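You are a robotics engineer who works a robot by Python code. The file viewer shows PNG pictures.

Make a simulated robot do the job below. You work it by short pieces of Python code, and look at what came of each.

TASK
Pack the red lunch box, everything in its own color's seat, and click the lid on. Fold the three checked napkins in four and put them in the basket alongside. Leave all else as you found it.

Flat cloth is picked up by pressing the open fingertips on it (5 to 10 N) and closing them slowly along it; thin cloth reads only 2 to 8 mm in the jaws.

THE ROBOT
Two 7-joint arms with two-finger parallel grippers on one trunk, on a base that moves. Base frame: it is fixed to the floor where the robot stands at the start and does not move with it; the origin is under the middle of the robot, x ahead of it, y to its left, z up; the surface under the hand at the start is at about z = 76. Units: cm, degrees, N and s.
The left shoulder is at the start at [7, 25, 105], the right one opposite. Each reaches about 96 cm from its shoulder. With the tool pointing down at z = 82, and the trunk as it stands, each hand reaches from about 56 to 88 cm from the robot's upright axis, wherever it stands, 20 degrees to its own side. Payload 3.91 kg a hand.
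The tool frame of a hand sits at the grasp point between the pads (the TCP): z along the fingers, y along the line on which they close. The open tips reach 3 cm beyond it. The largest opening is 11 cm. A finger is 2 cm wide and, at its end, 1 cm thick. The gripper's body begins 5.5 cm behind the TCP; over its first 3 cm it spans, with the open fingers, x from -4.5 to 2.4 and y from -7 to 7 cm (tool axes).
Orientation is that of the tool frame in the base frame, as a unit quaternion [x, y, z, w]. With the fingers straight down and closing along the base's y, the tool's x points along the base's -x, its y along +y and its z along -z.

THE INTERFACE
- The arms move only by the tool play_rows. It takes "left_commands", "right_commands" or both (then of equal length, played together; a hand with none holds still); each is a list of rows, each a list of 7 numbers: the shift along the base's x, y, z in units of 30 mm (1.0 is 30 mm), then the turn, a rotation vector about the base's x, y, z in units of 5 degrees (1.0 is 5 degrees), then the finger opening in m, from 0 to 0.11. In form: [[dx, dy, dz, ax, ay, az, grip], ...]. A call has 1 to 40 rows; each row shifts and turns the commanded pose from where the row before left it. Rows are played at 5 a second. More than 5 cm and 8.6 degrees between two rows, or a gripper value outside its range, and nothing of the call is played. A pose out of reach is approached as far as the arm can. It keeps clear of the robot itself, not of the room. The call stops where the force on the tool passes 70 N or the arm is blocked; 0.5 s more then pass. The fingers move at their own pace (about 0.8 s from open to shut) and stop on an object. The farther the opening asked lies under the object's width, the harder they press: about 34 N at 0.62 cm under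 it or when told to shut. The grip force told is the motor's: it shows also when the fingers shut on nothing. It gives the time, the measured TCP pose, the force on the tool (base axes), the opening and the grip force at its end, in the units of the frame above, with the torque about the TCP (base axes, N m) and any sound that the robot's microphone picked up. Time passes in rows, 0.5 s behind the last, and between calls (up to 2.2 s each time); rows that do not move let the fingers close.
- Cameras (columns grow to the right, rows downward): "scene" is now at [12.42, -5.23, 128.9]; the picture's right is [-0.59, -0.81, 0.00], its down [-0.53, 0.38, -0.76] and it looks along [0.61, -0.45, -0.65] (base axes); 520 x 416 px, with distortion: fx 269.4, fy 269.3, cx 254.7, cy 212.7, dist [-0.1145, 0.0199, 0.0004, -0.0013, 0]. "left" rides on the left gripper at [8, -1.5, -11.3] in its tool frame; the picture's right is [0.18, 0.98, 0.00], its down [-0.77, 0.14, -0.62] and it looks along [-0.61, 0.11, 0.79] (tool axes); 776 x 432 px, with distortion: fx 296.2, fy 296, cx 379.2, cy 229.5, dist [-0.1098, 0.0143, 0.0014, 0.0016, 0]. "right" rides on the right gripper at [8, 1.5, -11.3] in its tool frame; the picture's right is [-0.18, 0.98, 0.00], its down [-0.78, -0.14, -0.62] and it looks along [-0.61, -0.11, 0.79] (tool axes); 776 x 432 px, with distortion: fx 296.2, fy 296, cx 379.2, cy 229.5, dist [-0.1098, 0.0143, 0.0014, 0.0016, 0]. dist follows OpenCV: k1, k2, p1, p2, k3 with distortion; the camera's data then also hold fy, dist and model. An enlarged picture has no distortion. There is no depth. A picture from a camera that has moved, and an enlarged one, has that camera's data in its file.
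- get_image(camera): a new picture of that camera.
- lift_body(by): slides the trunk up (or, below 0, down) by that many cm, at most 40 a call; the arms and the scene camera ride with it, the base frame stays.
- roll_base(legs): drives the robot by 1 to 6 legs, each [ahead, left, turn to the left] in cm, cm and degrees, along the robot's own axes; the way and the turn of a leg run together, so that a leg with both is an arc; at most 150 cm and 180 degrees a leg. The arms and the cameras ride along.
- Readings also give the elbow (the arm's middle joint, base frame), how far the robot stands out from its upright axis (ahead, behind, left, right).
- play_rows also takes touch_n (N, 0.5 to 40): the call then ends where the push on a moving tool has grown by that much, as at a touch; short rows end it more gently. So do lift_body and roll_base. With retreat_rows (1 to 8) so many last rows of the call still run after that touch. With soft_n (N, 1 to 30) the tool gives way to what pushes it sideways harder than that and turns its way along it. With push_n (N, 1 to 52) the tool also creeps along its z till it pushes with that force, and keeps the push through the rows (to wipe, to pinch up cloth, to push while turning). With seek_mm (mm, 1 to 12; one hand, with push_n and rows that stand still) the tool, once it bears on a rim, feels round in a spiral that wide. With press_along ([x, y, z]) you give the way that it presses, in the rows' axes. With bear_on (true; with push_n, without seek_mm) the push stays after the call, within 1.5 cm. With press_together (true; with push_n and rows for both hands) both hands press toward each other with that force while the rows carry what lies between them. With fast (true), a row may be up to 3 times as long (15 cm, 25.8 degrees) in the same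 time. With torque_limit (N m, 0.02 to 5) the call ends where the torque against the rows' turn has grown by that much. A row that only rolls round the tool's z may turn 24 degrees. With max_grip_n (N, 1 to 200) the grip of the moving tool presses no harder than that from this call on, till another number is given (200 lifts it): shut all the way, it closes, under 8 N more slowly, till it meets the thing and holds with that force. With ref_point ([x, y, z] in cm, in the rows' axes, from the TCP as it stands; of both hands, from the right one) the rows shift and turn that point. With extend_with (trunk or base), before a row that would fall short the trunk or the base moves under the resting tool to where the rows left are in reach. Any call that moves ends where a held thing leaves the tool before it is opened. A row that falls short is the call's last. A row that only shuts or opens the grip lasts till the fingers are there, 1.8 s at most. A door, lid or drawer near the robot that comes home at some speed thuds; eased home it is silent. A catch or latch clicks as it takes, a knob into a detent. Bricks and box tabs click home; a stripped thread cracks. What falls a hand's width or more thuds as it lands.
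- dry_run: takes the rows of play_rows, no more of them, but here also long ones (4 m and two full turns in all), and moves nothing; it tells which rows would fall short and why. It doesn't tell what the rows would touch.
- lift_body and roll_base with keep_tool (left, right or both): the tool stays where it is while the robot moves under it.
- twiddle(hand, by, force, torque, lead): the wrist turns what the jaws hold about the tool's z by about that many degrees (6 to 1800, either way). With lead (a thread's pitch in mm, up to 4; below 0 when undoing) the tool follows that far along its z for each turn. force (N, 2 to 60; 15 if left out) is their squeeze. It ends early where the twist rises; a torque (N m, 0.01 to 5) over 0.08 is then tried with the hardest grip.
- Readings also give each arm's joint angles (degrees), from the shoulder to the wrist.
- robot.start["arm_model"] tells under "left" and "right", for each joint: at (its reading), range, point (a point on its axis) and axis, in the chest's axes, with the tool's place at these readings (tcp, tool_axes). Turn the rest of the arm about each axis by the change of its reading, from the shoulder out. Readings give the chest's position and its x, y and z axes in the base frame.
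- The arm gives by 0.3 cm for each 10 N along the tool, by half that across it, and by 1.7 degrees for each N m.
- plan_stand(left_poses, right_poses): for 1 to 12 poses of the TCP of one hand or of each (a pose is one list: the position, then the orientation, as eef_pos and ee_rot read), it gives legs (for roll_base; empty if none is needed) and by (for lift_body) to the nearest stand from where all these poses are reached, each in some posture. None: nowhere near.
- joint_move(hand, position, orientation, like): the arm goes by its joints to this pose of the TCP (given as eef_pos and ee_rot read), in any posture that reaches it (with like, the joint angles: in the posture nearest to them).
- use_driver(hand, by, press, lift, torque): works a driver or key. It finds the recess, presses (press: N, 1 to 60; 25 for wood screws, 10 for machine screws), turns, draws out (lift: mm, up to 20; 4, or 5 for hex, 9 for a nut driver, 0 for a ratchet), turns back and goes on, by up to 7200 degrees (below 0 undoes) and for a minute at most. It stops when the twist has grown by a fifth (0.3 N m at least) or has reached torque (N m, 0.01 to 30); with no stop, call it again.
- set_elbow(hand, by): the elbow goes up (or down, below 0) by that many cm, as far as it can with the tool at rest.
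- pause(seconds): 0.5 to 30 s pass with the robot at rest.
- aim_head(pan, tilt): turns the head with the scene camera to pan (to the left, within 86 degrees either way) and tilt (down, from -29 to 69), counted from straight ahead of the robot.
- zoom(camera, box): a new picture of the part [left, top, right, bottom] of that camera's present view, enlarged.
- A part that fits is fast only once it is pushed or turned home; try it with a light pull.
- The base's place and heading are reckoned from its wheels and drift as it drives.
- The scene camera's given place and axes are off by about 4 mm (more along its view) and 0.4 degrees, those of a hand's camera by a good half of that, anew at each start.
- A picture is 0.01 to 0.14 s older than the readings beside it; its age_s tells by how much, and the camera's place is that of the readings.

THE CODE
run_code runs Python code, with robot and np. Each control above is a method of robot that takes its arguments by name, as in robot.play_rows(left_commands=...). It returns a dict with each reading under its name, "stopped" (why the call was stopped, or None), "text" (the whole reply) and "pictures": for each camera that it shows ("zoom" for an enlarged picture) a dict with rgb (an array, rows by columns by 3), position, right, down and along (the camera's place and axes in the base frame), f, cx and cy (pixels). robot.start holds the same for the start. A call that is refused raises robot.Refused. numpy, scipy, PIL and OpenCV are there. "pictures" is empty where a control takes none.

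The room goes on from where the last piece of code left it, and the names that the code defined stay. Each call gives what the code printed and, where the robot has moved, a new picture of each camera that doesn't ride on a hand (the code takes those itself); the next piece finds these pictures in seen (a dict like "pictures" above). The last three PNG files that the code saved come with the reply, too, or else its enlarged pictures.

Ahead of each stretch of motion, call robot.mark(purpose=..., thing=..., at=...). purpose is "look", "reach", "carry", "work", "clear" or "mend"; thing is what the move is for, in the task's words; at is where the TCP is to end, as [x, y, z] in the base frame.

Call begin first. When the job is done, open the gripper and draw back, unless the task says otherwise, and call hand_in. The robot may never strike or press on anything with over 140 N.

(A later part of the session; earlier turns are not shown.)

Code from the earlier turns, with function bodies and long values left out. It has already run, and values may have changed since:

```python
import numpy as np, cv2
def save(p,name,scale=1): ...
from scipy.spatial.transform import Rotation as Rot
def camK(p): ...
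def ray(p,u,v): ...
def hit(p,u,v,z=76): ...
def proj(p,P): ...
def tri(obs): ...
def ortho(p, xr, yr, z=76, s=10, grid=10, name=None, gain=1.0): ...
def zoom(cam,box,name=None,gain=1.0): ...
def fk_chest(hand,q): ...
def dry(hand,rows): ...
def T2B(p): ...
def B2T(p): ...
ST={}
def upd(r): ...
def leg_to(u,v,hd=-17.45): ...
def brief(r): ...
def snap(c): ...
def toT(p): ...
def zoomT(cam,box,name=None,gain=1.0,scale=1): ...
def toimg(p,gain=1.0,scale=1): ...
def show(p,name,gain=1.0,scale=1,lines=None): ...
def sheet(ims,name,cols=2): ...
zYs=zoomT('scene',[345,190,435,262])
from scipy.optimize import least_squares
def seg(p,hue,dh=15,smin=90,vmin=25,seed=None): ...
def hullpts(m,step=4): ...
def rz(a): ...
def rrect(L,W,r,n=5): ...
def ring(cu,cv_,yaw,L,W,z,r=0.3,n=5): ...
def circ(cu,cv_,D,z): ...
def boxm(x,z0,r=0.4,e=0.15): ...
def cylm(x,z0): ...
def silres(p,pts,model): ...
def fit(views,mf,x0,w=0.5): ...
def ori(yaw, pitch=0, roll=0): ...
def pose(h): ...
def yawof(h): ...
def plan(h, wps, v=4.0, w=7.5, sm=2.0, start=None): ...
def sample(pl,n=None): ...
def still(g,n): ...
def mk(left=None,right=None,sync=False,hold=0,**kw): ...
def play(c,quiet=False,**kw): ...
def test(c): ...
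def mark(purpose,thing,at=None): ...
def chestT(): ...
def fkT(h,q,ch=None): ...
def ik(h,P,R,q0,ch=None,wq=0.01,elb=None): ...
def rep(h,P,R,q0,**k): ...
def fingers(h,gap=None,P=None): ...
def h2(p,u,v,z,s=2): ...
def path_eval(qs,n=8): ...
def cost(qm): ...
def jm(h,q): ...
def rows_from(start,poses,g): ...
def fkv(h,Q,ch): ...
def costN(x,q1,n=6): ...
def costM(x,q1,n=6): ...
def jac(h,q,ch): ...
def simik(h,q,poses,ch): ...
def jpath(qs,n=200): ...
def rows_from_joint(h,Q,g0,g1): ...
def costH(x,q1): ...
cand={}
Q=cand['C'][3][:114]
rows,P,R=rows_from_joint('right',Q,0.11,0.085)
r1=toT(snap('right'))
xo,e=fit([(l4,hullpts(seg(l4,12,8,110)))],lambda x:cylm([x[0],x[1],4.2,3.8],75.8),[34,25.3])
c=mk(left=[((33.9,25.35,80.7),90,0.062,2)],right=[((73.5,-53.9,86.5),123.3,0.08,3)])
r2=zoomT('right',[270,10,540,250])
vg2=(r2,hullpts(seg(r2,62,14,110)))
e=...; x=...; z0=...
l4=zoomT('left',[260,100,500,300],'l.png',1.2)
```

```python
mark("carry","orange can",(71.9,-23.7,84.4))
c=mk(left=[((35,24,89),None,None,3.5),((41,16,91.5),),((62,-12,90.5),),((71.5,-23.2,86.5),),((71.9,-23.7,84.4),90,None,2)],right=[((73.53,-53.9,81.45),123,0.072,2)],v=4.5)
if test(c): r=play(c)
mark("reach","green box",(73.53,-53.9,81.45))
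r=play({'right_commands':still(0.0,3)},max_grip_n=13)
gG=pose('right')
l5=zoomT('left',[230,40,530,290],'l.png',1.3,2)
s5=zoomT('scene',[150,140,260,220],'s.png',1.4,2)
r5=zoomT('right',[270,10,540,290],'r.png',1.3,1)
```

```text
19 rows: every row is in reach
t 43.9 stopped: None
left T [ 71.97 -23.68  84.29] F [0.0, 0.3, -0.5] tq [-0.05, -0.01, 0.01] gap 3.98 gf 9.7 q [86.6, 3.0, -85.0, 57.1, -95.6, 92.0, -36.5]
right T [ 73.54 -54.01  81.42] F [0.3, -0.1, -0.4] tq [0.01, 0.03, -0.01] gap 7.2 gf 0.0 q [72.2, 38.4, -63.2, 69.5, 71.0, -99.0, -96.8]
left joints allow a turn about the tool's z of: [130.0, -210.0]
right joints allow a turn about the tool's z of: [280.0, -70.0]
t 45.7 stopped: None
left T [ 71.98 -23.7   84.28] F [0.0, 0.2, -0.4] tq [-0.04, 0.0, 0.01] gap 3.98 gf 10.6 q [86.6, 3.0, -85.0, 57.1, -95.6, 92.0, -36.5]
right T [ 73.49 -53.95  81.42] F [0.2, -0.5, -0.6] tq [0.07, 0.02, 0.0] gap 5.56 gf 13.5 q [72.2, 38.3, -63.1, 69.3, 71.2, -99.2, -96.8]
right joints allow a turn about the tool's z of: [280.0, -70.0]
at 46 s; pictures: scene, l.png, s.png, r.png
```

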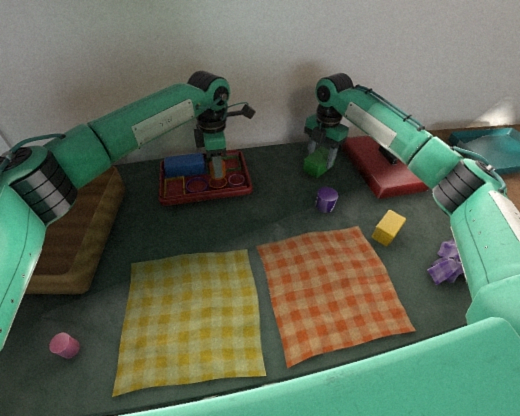

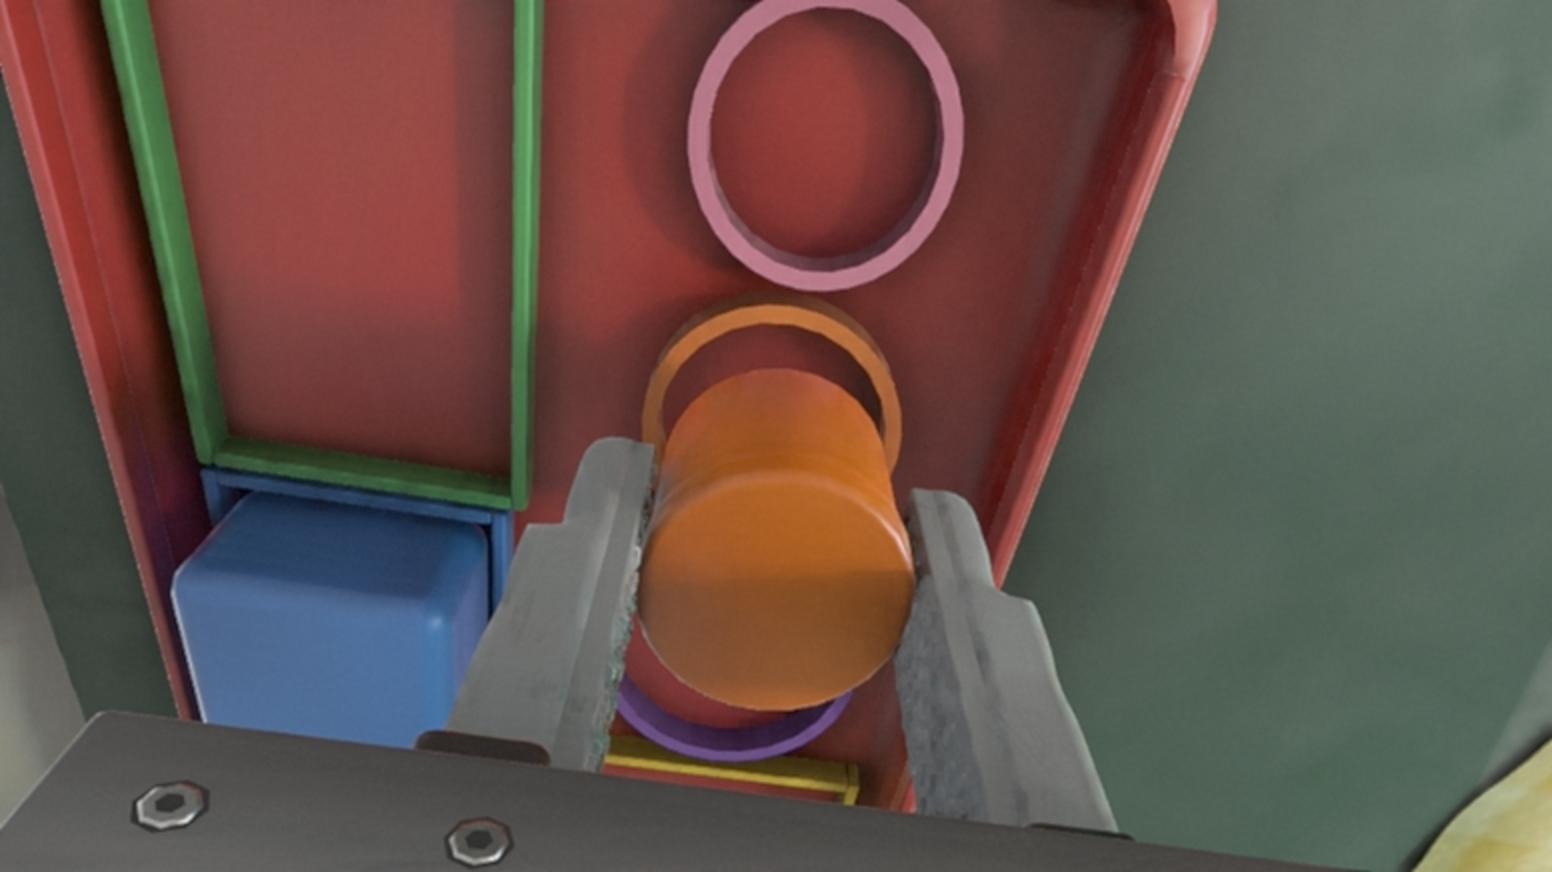

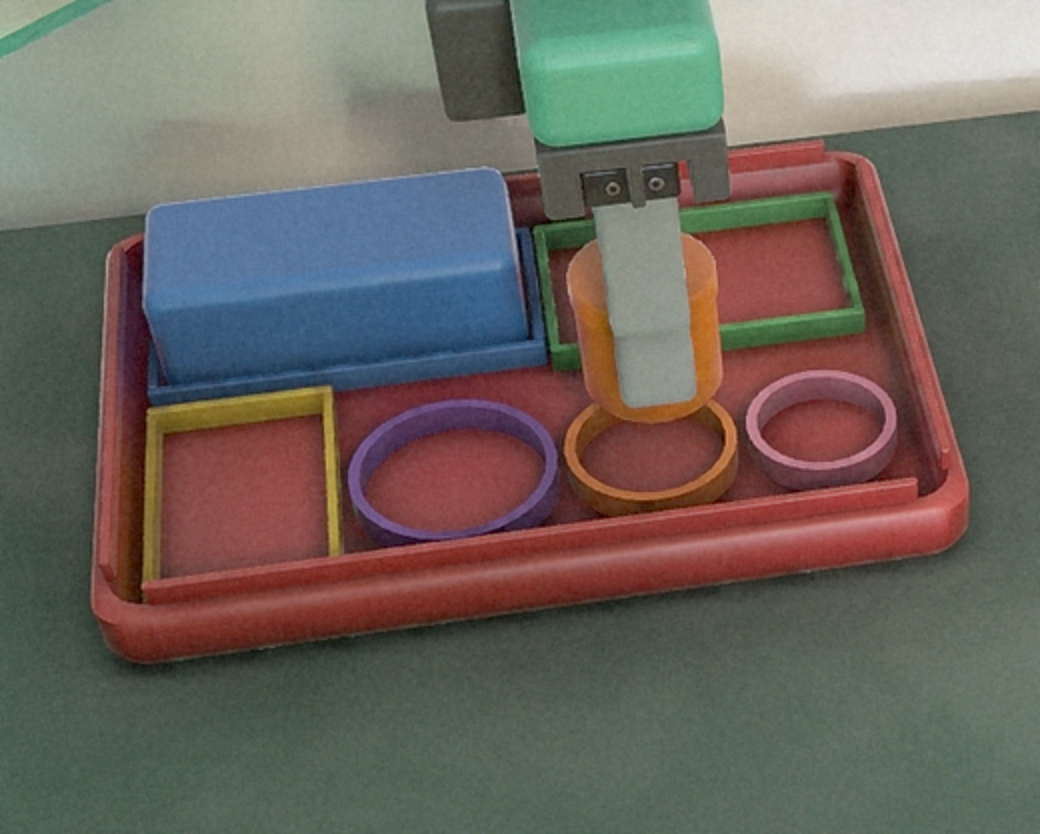

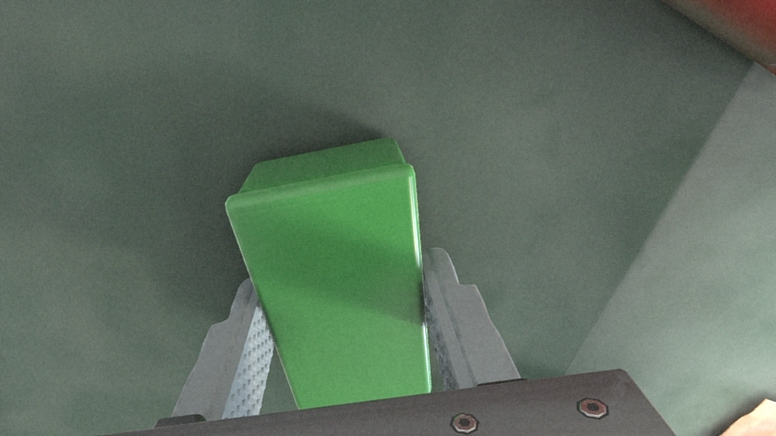

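```python
def fitcirc(p,px,z,s=2,D=None):
    P=np.array([h2(p,u,v,z,s)[:2] for u,v in px])
    if D is None:
        r_=least_squares(lambda x:np.linalg.norm(P-x[:2],axis=1)-x[2]/2,[*P.mean(0),4.5]); return r_.x.round(2),np.abs(r_.fun).max().round(2)
    r_=least_squares(lambda x:np.linalg.norm(P-x[:2],axis=1)-D/2,P.mean(0)); return r_.x.round(2),np.abs(r_.fun).max().round(2)
print('cam',l5['position'].round(2))
for z in(77.3,77.6):
    print('orange ring inner',fitcirc(l5,[(663,420),(690,358),(775,323),(850,355),(880,420)],z),'outer',fitcirc(l5,[(641,425),(672,345),(775,303),(868,345),(902,425)],z),'pink inner',fitcirc(l5,[(710,130),(825,8),(945,130),(822,272),(745,235),(905,232)],z))
zb_=75.8+84.28-80.76
for dz in(0,0.3):
    print('can bottom',fitcirc(l5,[(667,440),(700,395),(775,368),(845,392),(880,440)],zb_+0.1+dz),'top',fitcirc(l5,[(640,590),(680,675),(780,710),(875,672),(915,580)],zb_+3.6+dz))
print('scene ring',fitcirc(s5,[(566,447),(650,502),(738,430),(590,488),(715,478)],77.2),'can bottom',fitcirc(s5,[(585,385),(610,412),(655,422),(700,408),(722,372)],zb_-0.15))
```

```text
cam [ 73.45 -31.69  95.66]
orange ring inner (array([ 72.06, -23.6 ,   4.41]), np.float64(0.0)) outer (array([ 72.06, -23.53,   5.3 ]), np.float64(0.01)) pink inner (array([ 72.02, -28.84,   3.98]), np.float64(0.03))
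orange ring inner (array([ 72.08, -23.73,   4.34]), np.float64(0.0)) outer (array([ 72.08, -23.66,   5.22]), np.float64(0.01)) pink inner (array([ 72.05, -28.88,   3.91]), np.float64(0.03))
can bottom (array([ 72.03, -23.67,   4.13]), np.float64(0.01)) top (array([ 71.9 , -23.22,   4.39]), np.float64(0.04))
can bottom (array([ 72.06, -23.82,   4.05]), np.float64(0.01)) top (array([ 71.93, -23.42,   4.28]), np.float64(0.04))
scene ring (array([ 71.52, -23.37,   5.18]), np.float64(0.04)) can bottom (array([ 72.18, -23.72,   4.05]), np.float64(0.05))
at 46 s; pictures: none, as the robot has not moved
```

```python
mark("carry","orange can",(72.0,-23.68,81.3))
c=mk(left=[((72.0,-23.68,82.2),90,None,0.5),((72.0,-23.68,80.7),None,None,0.25)],sm=1)
r=play(c,touch_n=3)
l5=zoomT('left',[230,40,530,290],'l.png',1.3,1)
s5=zoomT('scene',[150,140,260,220],'s.png',1.4,2)
```

```text
t 48.6 stopped: stopped in row 12 (left hand): the force on the tool changed by as much as was asked; the commanded pose now lies on the row's line, as far along as the tool got
left T [ 71.97 -23.63  81.2 ] F [-0.2, 0.6, 0.3] tq [-0.02, 0.03, 0.0] gap 3.98 gf 9.8 q [84.4, 2.9, -86.1, 56.6, -96.7, 89.7, -36.8]
right T [ 73.5  -53.93  81.43] F [0.2, 0.0, -0.6] tq [0.01, 0.02, 0.0] gap 5.56 gf 13.2 q [72.2, 38.3, -63.2, 69.3, 71.2, -99.2, -96.9]
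left joints allow a turn about the tool's z of: [130.0, -210.0]
stopped in row 12 (left hand): the force on the tool changed by as much as was asked; the commanded pose now lies on the row's line, as far along as the tool got
at 49 s; pictures: scene, l.png, s.png
```

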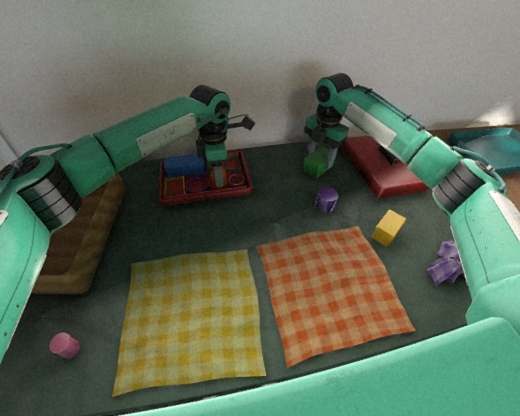

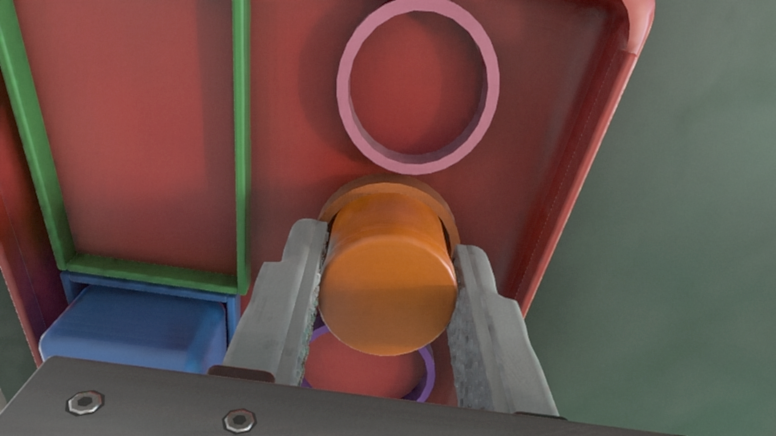

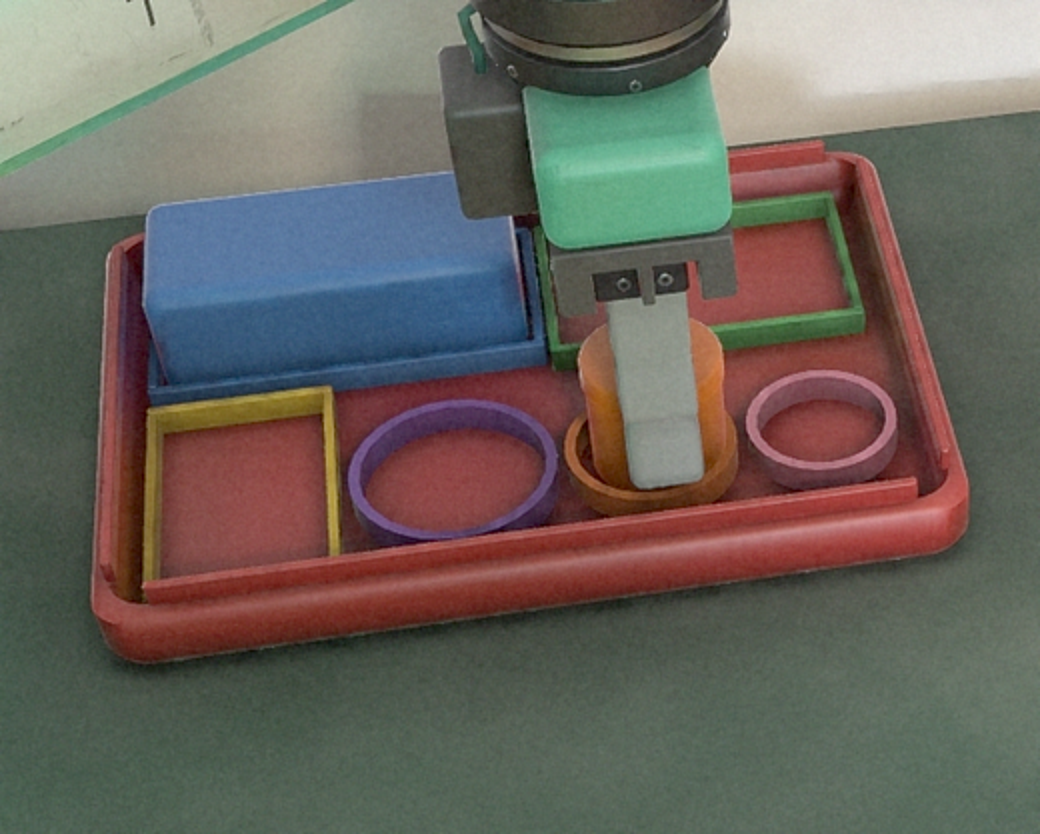

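```python
def lean(yaw,a): return ori(yaw)@Rot.from_euler('y',a,degrees=True).as_matrix()
mark("clear","orange can",(72,-23.6,86))
r=play({'left_commands':still(0.05,2)},quiet=True)
Rk=lean(60,16); pk=np.array([33.2,9.2,75.8+2.7])-2.2*Rk[:,2]
c=mk(left=[((72,-23.6,86.5),None,None,3),((64,-19,89),),(pk+[1,-1,6.5],Rk,0.06),(pk+[0,0,5],None,None,2.5)],
     right=[((73.5,-53.9,86.5),None,None,1.5),((77,-40,87.5),105),((79.6,-27,87),90),((79.8,-25.9,85.4),90,None,2)],v=4.4)
mark("carry","green box",(79.8,-25.9,85.4))
if test(c): r=play(c)
l6=zoomT('left',[260,60,500,275])
r6=zoomT('right',[230,0,560,290],'r.png',1.3,2)
s6=zoomT('scene',[150,140,260,220],'s.png',1.4,2)
vk=[(l6,hullpts(seg(l6,165,14,35,60)))]
for z0 in(75.8,76.2):
    xk,e=fit(vk,lambda x:cylm(x,z0),[33.2,9.2,3.5,3.4]); print('pink',z0,xk.round(2),e)
show(l6,'l.png',1.2,1,cylm(xk,z0))
```

```text
16 rows: every row is in reach
t 53.5 stopped: None
left T [33.52  9.76 85.73] F [0.3, 0.1, 0.4] tq [-0.01, 0.03, 0.01] gap 5.9 gf 0.0 q [72.0, 83.4, -72.0, 141.8, -77.6, 84.0, -62.3]
right T [ 79.79 -25.88  85.39] F [0.7, 0.0, -1.1] tq [0.01, 0.1, 0.01] gap 5.56 gf 12.8 q [81.5, 2.0, -63.5, 39.2, 64.1, -99.5, -56.9]
left joints allow a turn about the tool's z of: [110.0, -230.0]
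right joints allow a turn about the tool's z of: [230.0, -110.0]
pink 75.8 [33.29  9.17  3.82  3.44] 0.5327312456120491
pink 76.2 [33.27  9.1   3.76  3.38] 0.5327222867887591
at 53 s; pictures: scene, r.png, s.png, l.png
```

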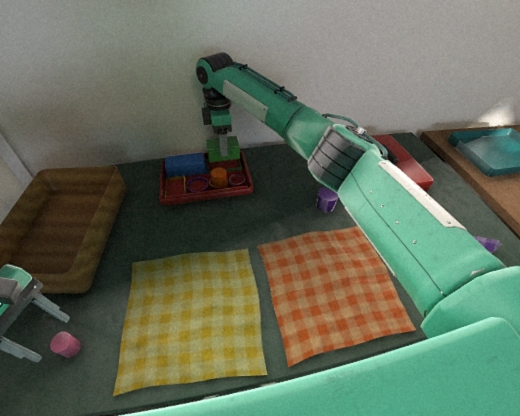

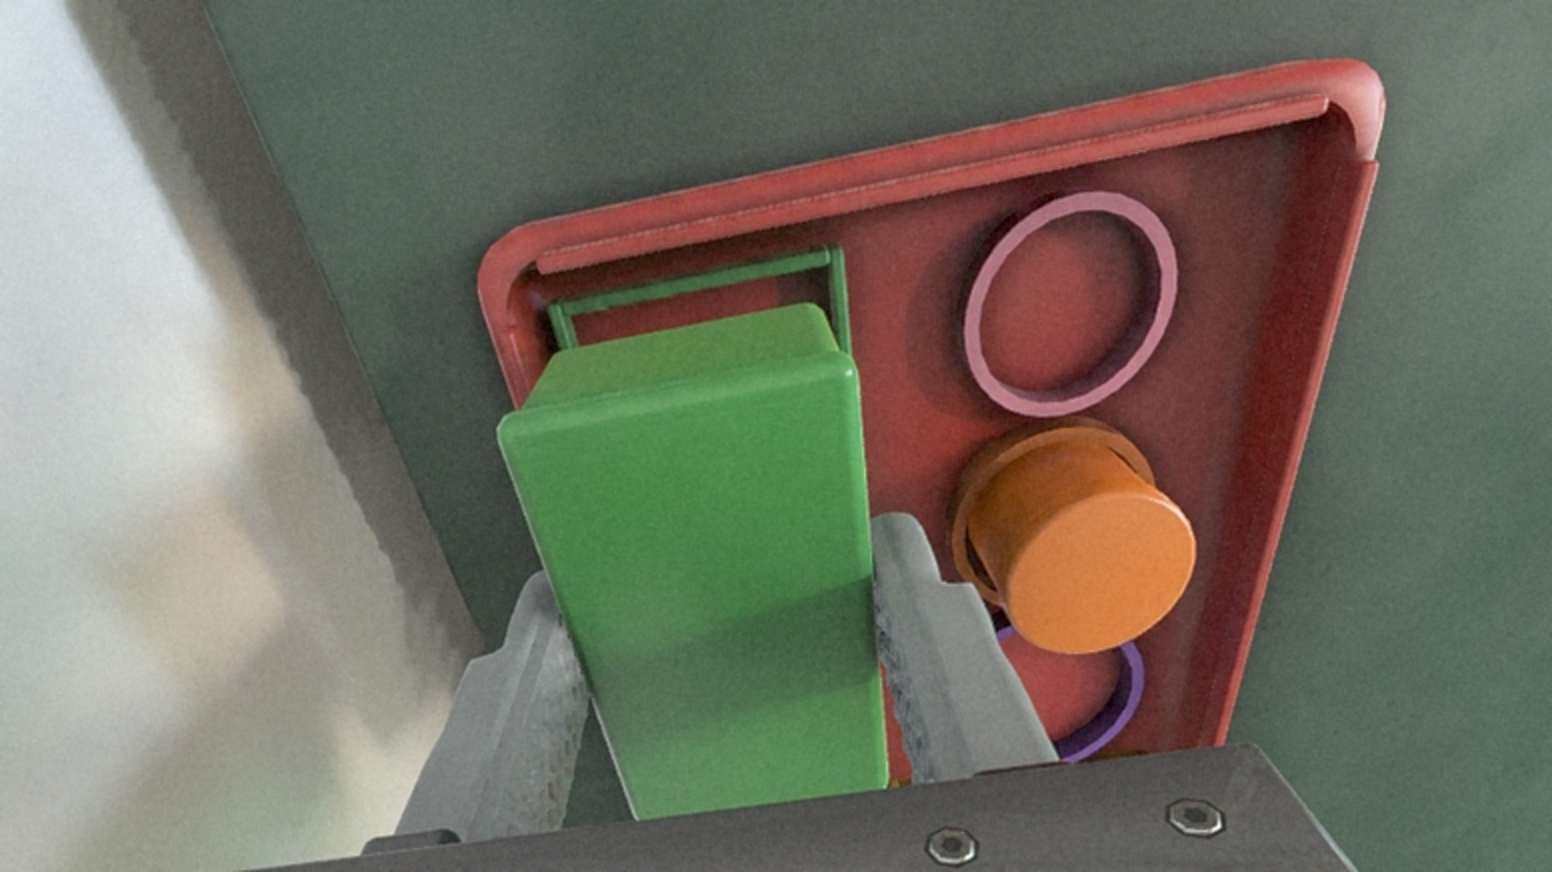

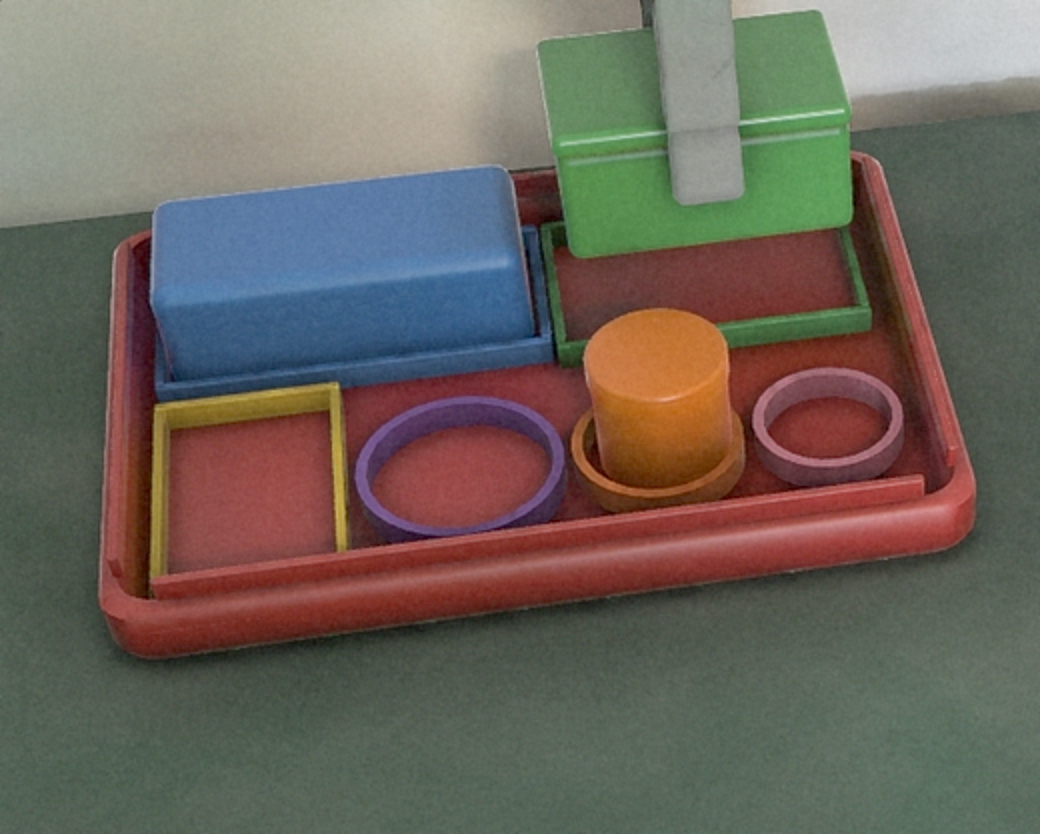

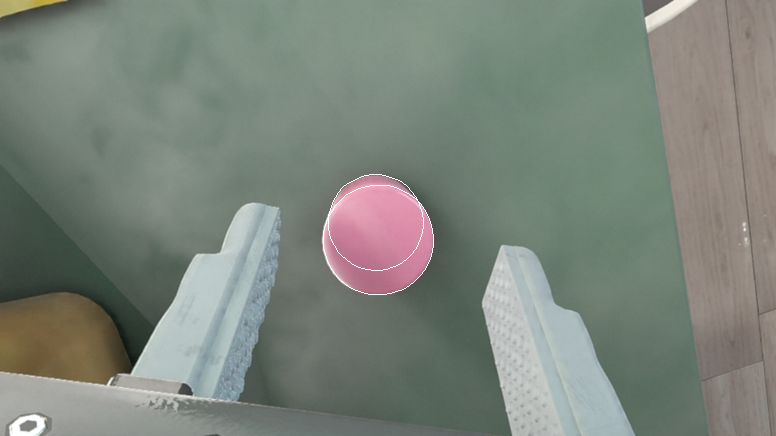

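```python
print('cam',r6['position'].round(2))
for z in(77.1,77.4):
    print('seat inner',h2(r6,568,316,z).round(2),h2(r6,832,264,z).round(2),'pink ring',fitcirc(r6,[(980,330),(1090,210),(1160,280),(1050,402),(1015,245),(1130,360)],z))
zb_=75.8+85.39-81.42
print('item bottom',h2(r6,560,351,zb_+.1).round(2),h2(r6,812,304,zb_+.1).round(2))
print('item top',[h2(r6,u,v,zb_+4.2).round(2) for u,v in[(499,432),(632,810),(858,372),(887,775)]])
print('scene seat',h2(s6,571,346,77.2).round(2),h2(s6,857,307,77.2).round(2),'item',h2(s6,571,254,zb_).round(2),h2(s6,853,222,zb_).round(2))
Rk=lean(60,18); pk=np.array([33.27,9.15,75.8+2.7])-2.2*Rk[:,2]
test(mk(left=[(pk,Rk,0.056,2)]))
```

```text
cam [ 78.39 -33.9   96.69]
seat inner [ 82.53 -30.4   77.1 ] [ 76.57 -30.38  77.1 ] pink ring (array([ 71.41, -28.48,   3.97]), np.float64(0.02))
seat inner [ 82.47 -30.45  77.4 ] [ 76.6  -30.44  77.4 ] pink ring (array([ 71.52, -28.56,   3.91]), np.float64(0.02))
item bottom [ 82.29 -30.3   79.87] [ 77.27 -30.27  79.87]
item top [array([ 82.66, -30.18,  83.97]), array([ 82.69, -21.53,  83.97]), array([ 76.96, -30.08,  83.97]), array([ 76.99, -21.56,  83.97])]
scene seat [ 76.42 -21.2   77.2 ] [ 76.53 -30.29  77.2 ] item [ 77.65 -21.63  79.77] [ 77.51 -30.43  79.77]
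5 rows: every row is in reach
at 53 s; pictures: scene
```

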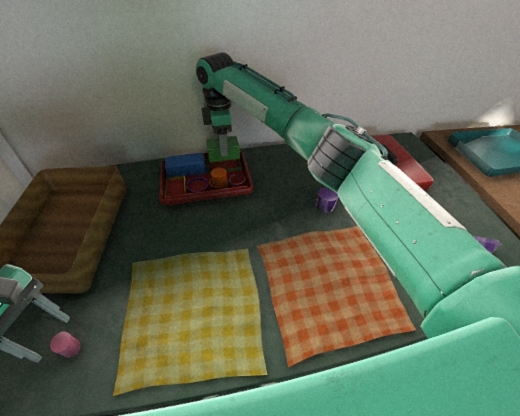

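```python
mark("carry","green box",(79.52,-25.72,81.9))
c=mk(right=[((79.52,-25.72,84.4),90,None,0.5),((79.52,-25.72,82.6),None,None,0.5),((79.52,-25.72,81.3),None,None,0.25)],left=[(pk,Rk,0.056,0.62)],sm=1)
r=play(c,touch_n=3.5); print(pk)
r6=zoomT('right',[230,0,560,290],'r.png',1.3,1)
s6=zoomT('scene',[150,140,260,220],'s.png',1.4,2)
l6=zoomT('left',[260,60,500,275],'l.png')
```

```text
t 56.5 stopped: stopped in row 12 (right hand): the force on the tool changed by as much as was asked; the commanded pose now lies on the row's line, as far along as the tool got
left T [33.63  9.67 80.56] F [0.2, 0.5, 0.7] tq [-0.04, 0.02, 0.01] gap 5.59 gf 0.1 q [65.5, 82.6, -76.2, 139.6, -83.9, 78.1, -65.8]
right T [ 79.46 -25.69  81.93] F [0.7, -0.7, -0.5] tq [0.06, 0.1, 0.0] gap 5.56 gf 13.3 q [78.5, 2.3, -63.8, 40.5, 62.6, -97.1, -55.8]
left joints allow a turn about the tool's z of: [100.0, -230.0]
right joints allow a turn about the tool's z of: [240.0, -110.0]
stopped in row 12 (right hand): the force on the tool changed by as much as was asked; the commanded pose now lies on the row's line, as far along as the tool got
[33.60991869  9.73875645 80.59232434]
at 57 s; pictures: scene, r.png, s.png, l.png
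```

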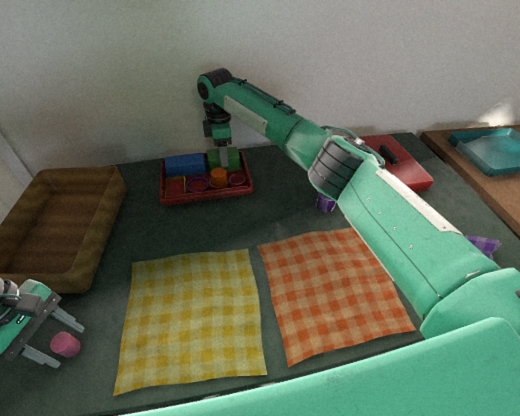

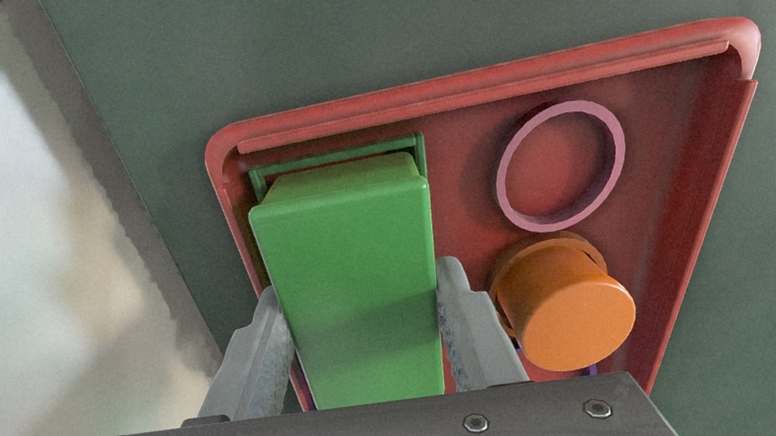

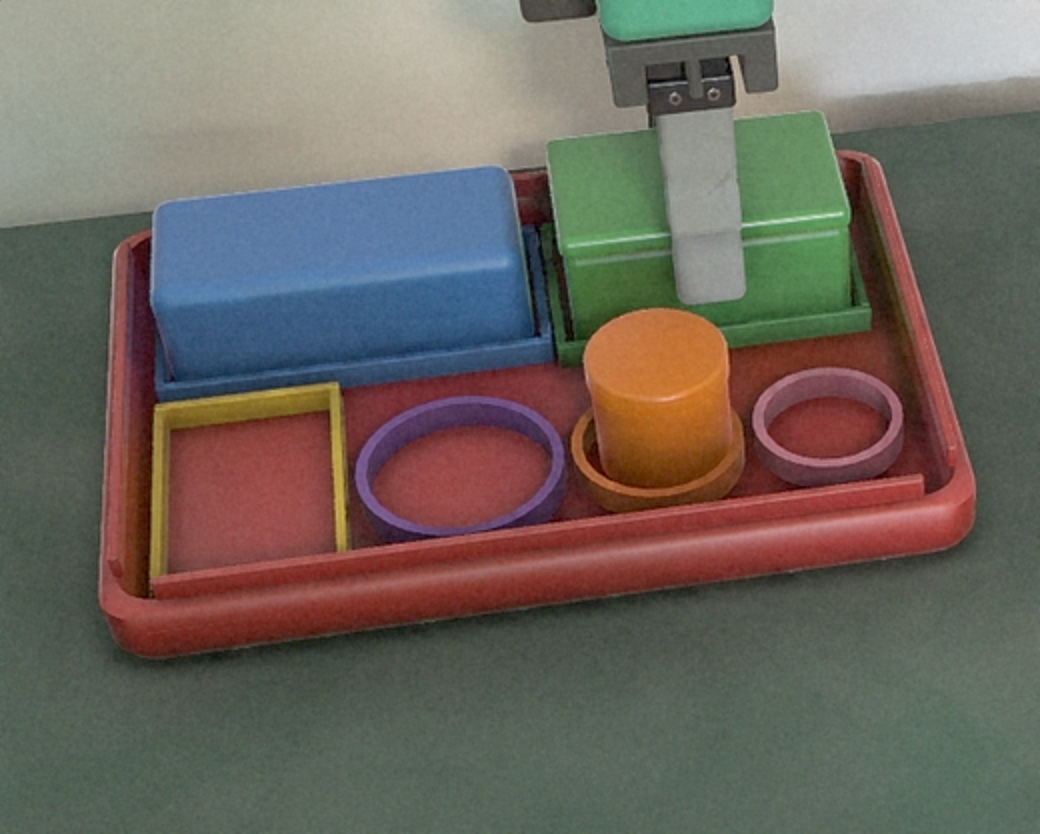

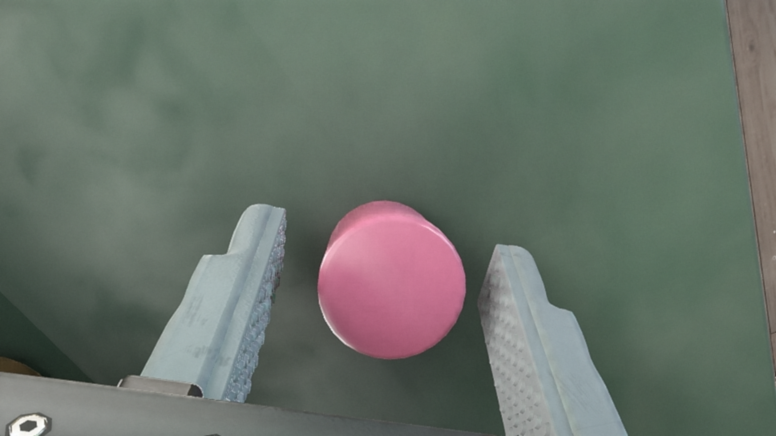

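```python
mark("reach","pink can",pk)
r=play({'left_commands':still(0.0,3),'right_commands':still(0.067,3)},max_grip_n=12)
gK=pose('left'); offK=gK[1].T@(np.array([33.27,9.15,75.8])-gK[0])
Rk2=rz(30)@gK[1]; pk2=np.array([72.0,-28.85,79.6])-Rk2@offK; print(pk2)
if 3.0<ST['left_finger_gap']<3.9:
    c=mk(left=[(gK[0]+[0.5,-0.5,7],None,None,2.0),((50,-8,88.5),),(pk2+[-1,1,2.5],Rk2),(pk2,None,None,2)],
     right=[((79.4,-25.7,87.5),None,None,3),((72,-36,90),),((47,-60.5,89.5),124.5,0.072),((46,-61.3,86.5),None,None,2.5)],v=4.4)
    mark("carry","pink can",pk2)
    if test(c): r=play(c)
l7=zoomT('left',[230,40,530,290],'l.png',1.3,2)
r7=zoomT('right',[270,10,540,250])
s7=zoomT('scene',[150,140,260,220],'s.png',1.4,2)
show(r7,'r.png',1,2)
```

```text
t 58.7 stopped: None
left T [33.58  9.73 80.61] F [0.4, 0.3, 0.5] tq [-0.02, 0.02, 0.0] gap 3.48 gf 9.8 q [65.4, 82.9, -76.1, 139.7, -83.9, 77.9, -66.0]
right T [ 79.46 -25.67  81.94] F [0.4, 0.0, -0.9] tq [0.0, 0.05, 0.01] gap 6.66 gf 0.1 q [78.6, 2.2, -63.8, 40.3, 62.6, -97.1, -55.8]
left joints allow a turn about the tool's z of: [100.0, -230.0]
right joints allow a turn about the tool's z of: [240.0, -110.0]
[ 71.97867338 -28.19612893  84.41      ]
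19 rows: every row is in reach
t 63.5 stopped: None
left T [ 72.07 -28.1   84.4 ] F [0.2, 0.3, 0.0] tq [-0.03, 0.03, 0.0] gap 3.48 gf 10.4 q [82.5, 3.8, -78.2, 57.5, -91.3, 81.8, -38.4]
right T [ 46.11 -61.24  86.49] F [0.2, 0.1, -0.8] tq [-0.01, 0.03, 0.0] gap 7.25 gf 0.1 q [69.2, 80.1, -65.3, 122.2, 89.4, -94.7, -82.6]
left joints allow a turn about the tool's z of: [130.0, -210.0]
right joints allow a turn about the tool's z of: [250.0, -90.0]
at 64 s; pictures: scene, l.png, s.png, r.png
```

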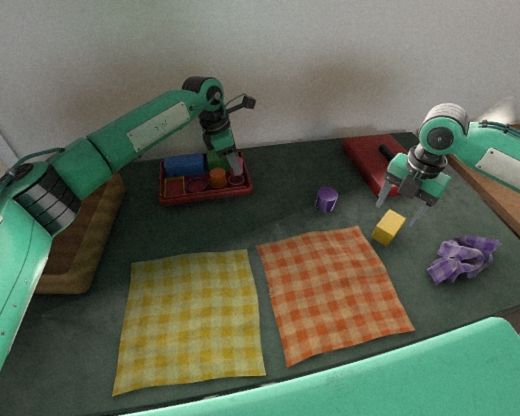

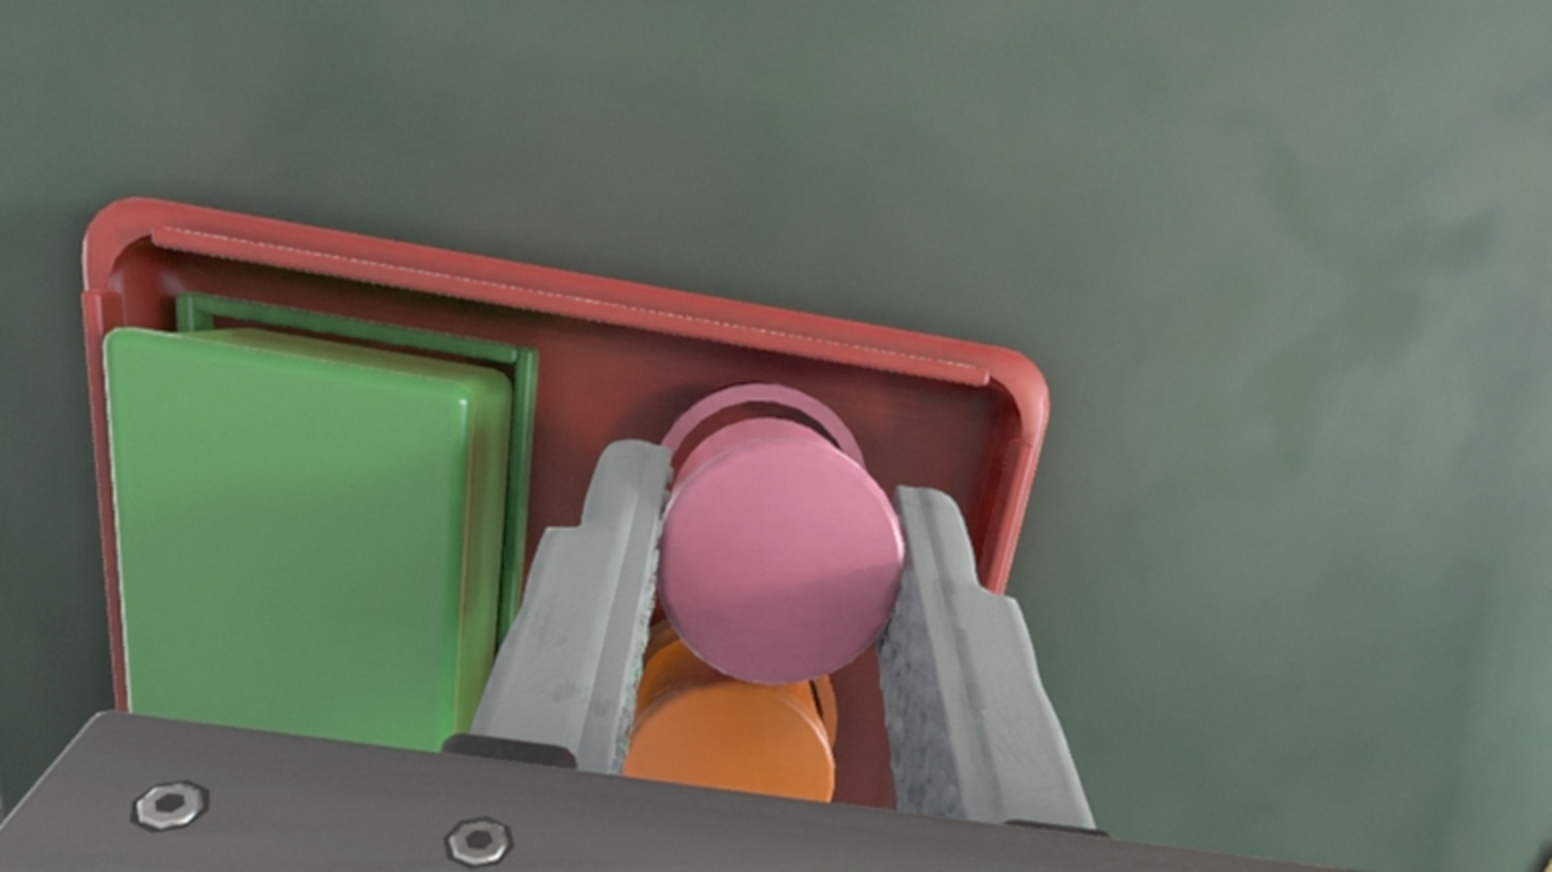

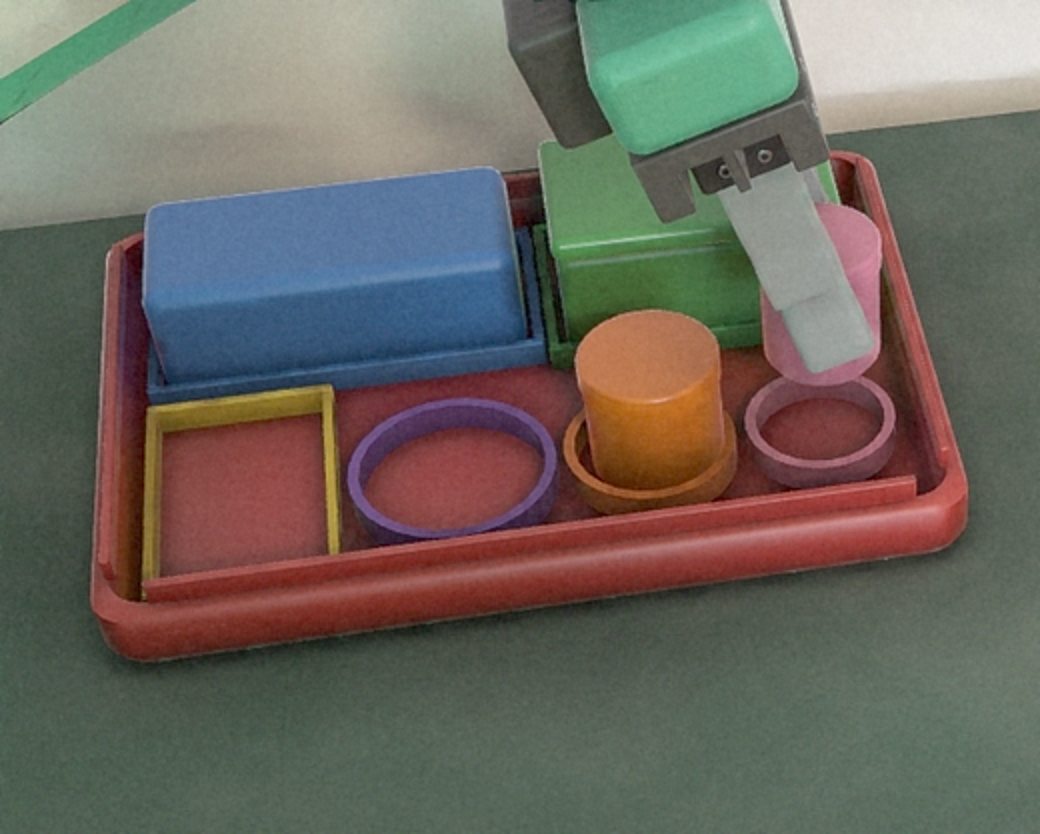

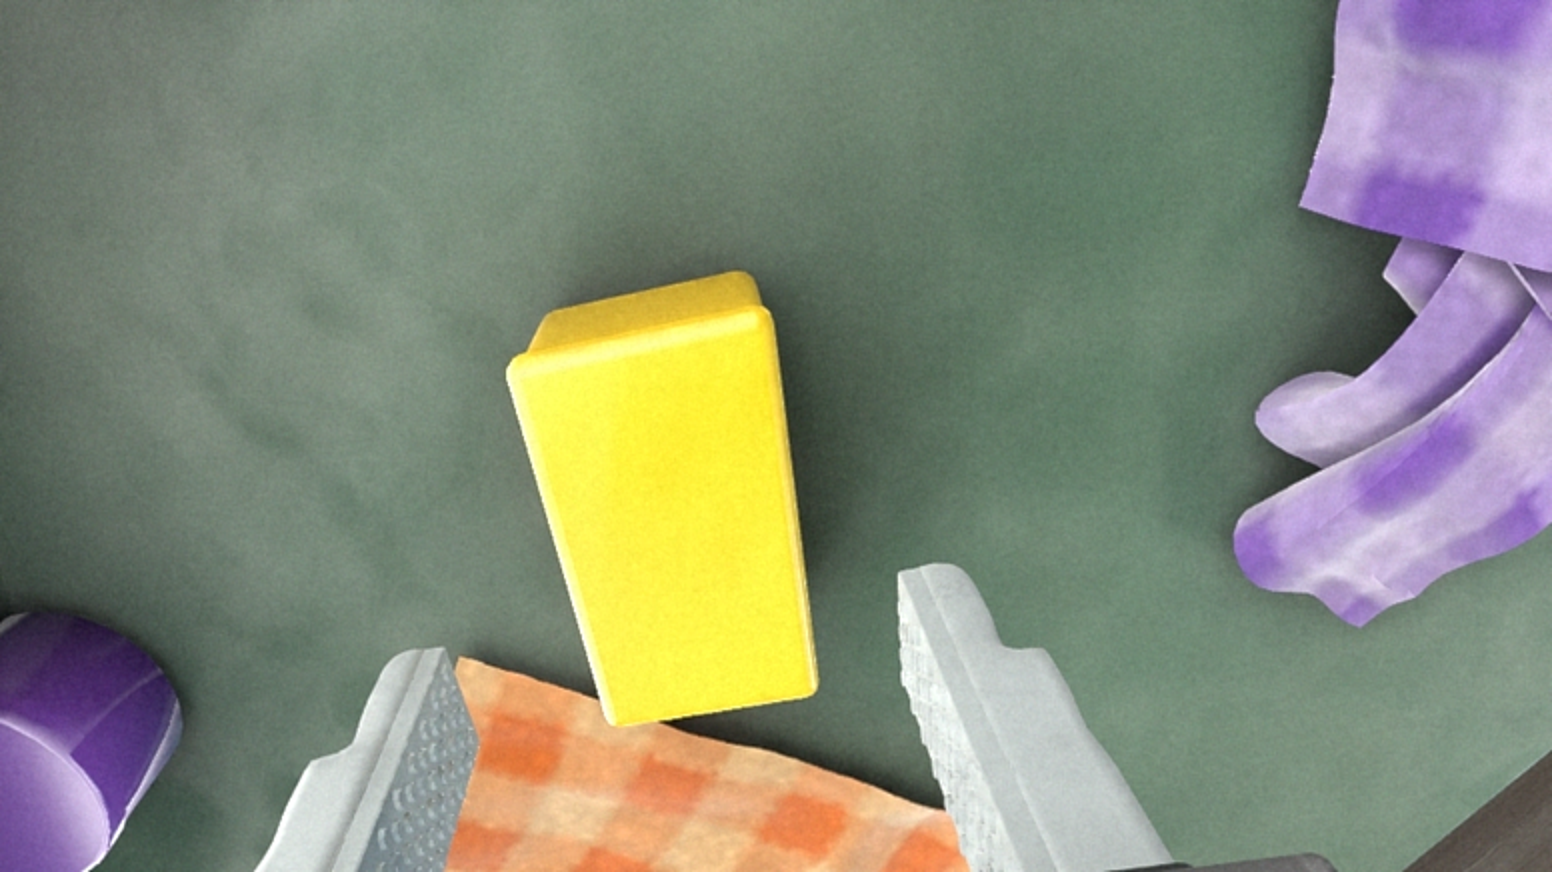

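```python
print('cam',l7['position'].round(2))
for z in(77.3,77.6): print('ring outer',fitcirc(l7,[(662,443),(700,400),(765,382),(830,408),(864,465)],z),fitcirc(l7,[(662,443),(700,400),(765,382),(830,408),(864,465)],z,D=4.65))
zb_=75.8+84.4-80.61
for dz in(0,0.4): print('can bottom',fitcirc(l7,[(685,463),(720,430),(775,418),(830,437),(862,468)],zb_+0.1+dz),'top',fitcirc(l7,[(660,560),(690,650),(780,684),(870,645),(904,555)],zb_+3.3+dz))
print('scene ring',fitcirc(s7,[(744,428),(820,467),(896,415),(770,457),(875,450)],77.2),'can bottom',fitcirc(s7,[(765,352),(790,378),(825,386),(860,374),(880,345)],zb_-0.15))
for H in(4.1,4.4):
    P=np.array([h2(r7,u,v,75.8+H) for u,v in[(508,375),(772,318),(819,694),(609,727)]]); print(P.round(2),P.mean(0).round(2)); d=P[0]+P[1]-P[2]-P[3]; print(np.degrees(np.arctan2(d[1],d[0])),np.linalg.norm(d)/2)
print('bottom',h2(r7,550,312,75.9).round(2),h2(r7,745,270,75.9).round(2))
print('scene top',[hit(zYs,u,v,80.0).round(2) for u,v in[(243,121),(340,174),(263,267),(167,215)]],'bottom',hit(zYs,143,268,75.8).round(2),hit(zYs,232,321,75.8).round(2))
```

```text
cam [ 73.66 -32.36  97.63]
ring outer (array([ 72.07, -28.8 ,   4.58]), np.float64(0.0)) (array([ 72.07, -28.75]), np.float64(0.02))
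ring outer (array([ 72.1 , -28.85,   4.51]), np.float64(0.0)) (array([ 72.09, -28.76]), np.float64(0.04))
can bottom (array([ 71.95, -28.64,   4.02]), np.float64(0.02)) top (array([ 71.97, -28.63,   3.89]), np.float64(0.03))
can bottom (array([ 71.99, -28.72,   3.93]), np.float64(0.02)) top (array([ 72.02, -28.73,   3.79]), np.float64(0.03))
scene ring (array([ 71.64, -28.53,   4.66]), np.float64(0.01)) can bottom (array([ 72.1 , -28.82,   3.42]), np.float64(0.06))
[[ 50.23 -63.27  79.9 ]
 [ 46.47 -65.92  79.9 ]
 [ 42.18 -59.77  79.9 ]
 [ 45.97 -57.14  79.9 ]] [ 46.21 -61.52  79.9 ]
-55.15576454537097 7.480327244083938
[[ 50.21 -63.36  80.2 ]
 [ 46.52 -65.97  80.2 ]
 [ 42.3  -59.92  80.2 ]
 [ 46.03 -57.34  80.2 ]] [ 46.26 -61.65  80.2 ]
-55.155764545371014 7.354041471814643
bottom [ 50.02 -63.53  75.9 ] [ 46.72 -65.83  75.9 ]
scene top [array([ 50.11, -63.24,  80.  ]), array([ 46.33, -65.75,  80.  ]), array([ 42.38, -59.6 ,  80.  ]), array([ 45.76, -57.04,  80.  ])] bottom [ 45.91 -57.49  75.8 ] [ 42.43 -59.93  75.8 ]
at 64 s; pictures: none, as the robot has not moved
```

```python
p,R=pose('left'); t=p+[0.08,-0.1,0]
mark("carry","pink can",(t[0],t[1],81.1))
c=mk(left=[((t[0],t[1],82.0),None,None,0.5),((t[0],t[1],80.5),None,None,0.25)],right=[((46.22,-61.55,81.45),124.8,0.066,0.62)],sm=1)
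r=play(c,touch_n=3)
l7=zoomT('left',[230,40,530,290],'l.png',1.3,1)
s7=zoomT('scene',[150,140,260,220],'s.png',1.4,2)
```

```text
t 65.8 stopped: stopped in row 8 (left hand): the force on the tool changed by as much as was asked; the commanded pose now lies on the row's line, as far along as the tool got
left T [ 72.11 -28.27  81.85] F [0.0, 1.0, 0.2] tq [-0.03, 0.01, 0.0] gap 3.48 gf 9.8 q [80.7, 3.4, -79.1, 56.7, -92.1, 80.0, -39.2]
right T [ 46.14 -61.51  83.26] F [0.3, -0.1, -0.9] tq [0.02, 0.04, 0.0] gap 6.66 gf 0.1 q [65.9, 80.0, -67.1, 121.8, 86.0, -91.4, -83.5]
left joints allow a turn about the tool's z of: [130.0, -210.0]
right joints allow a turn about the tool's z of: [250.0, -80.0]
stopped in row 8 (left hand): the force on the tool changed by as much as was asked; the commanded pose now lies on the row's line, as far along as the tool got
at 66 s; pictures: scene, l.png, s.png
```

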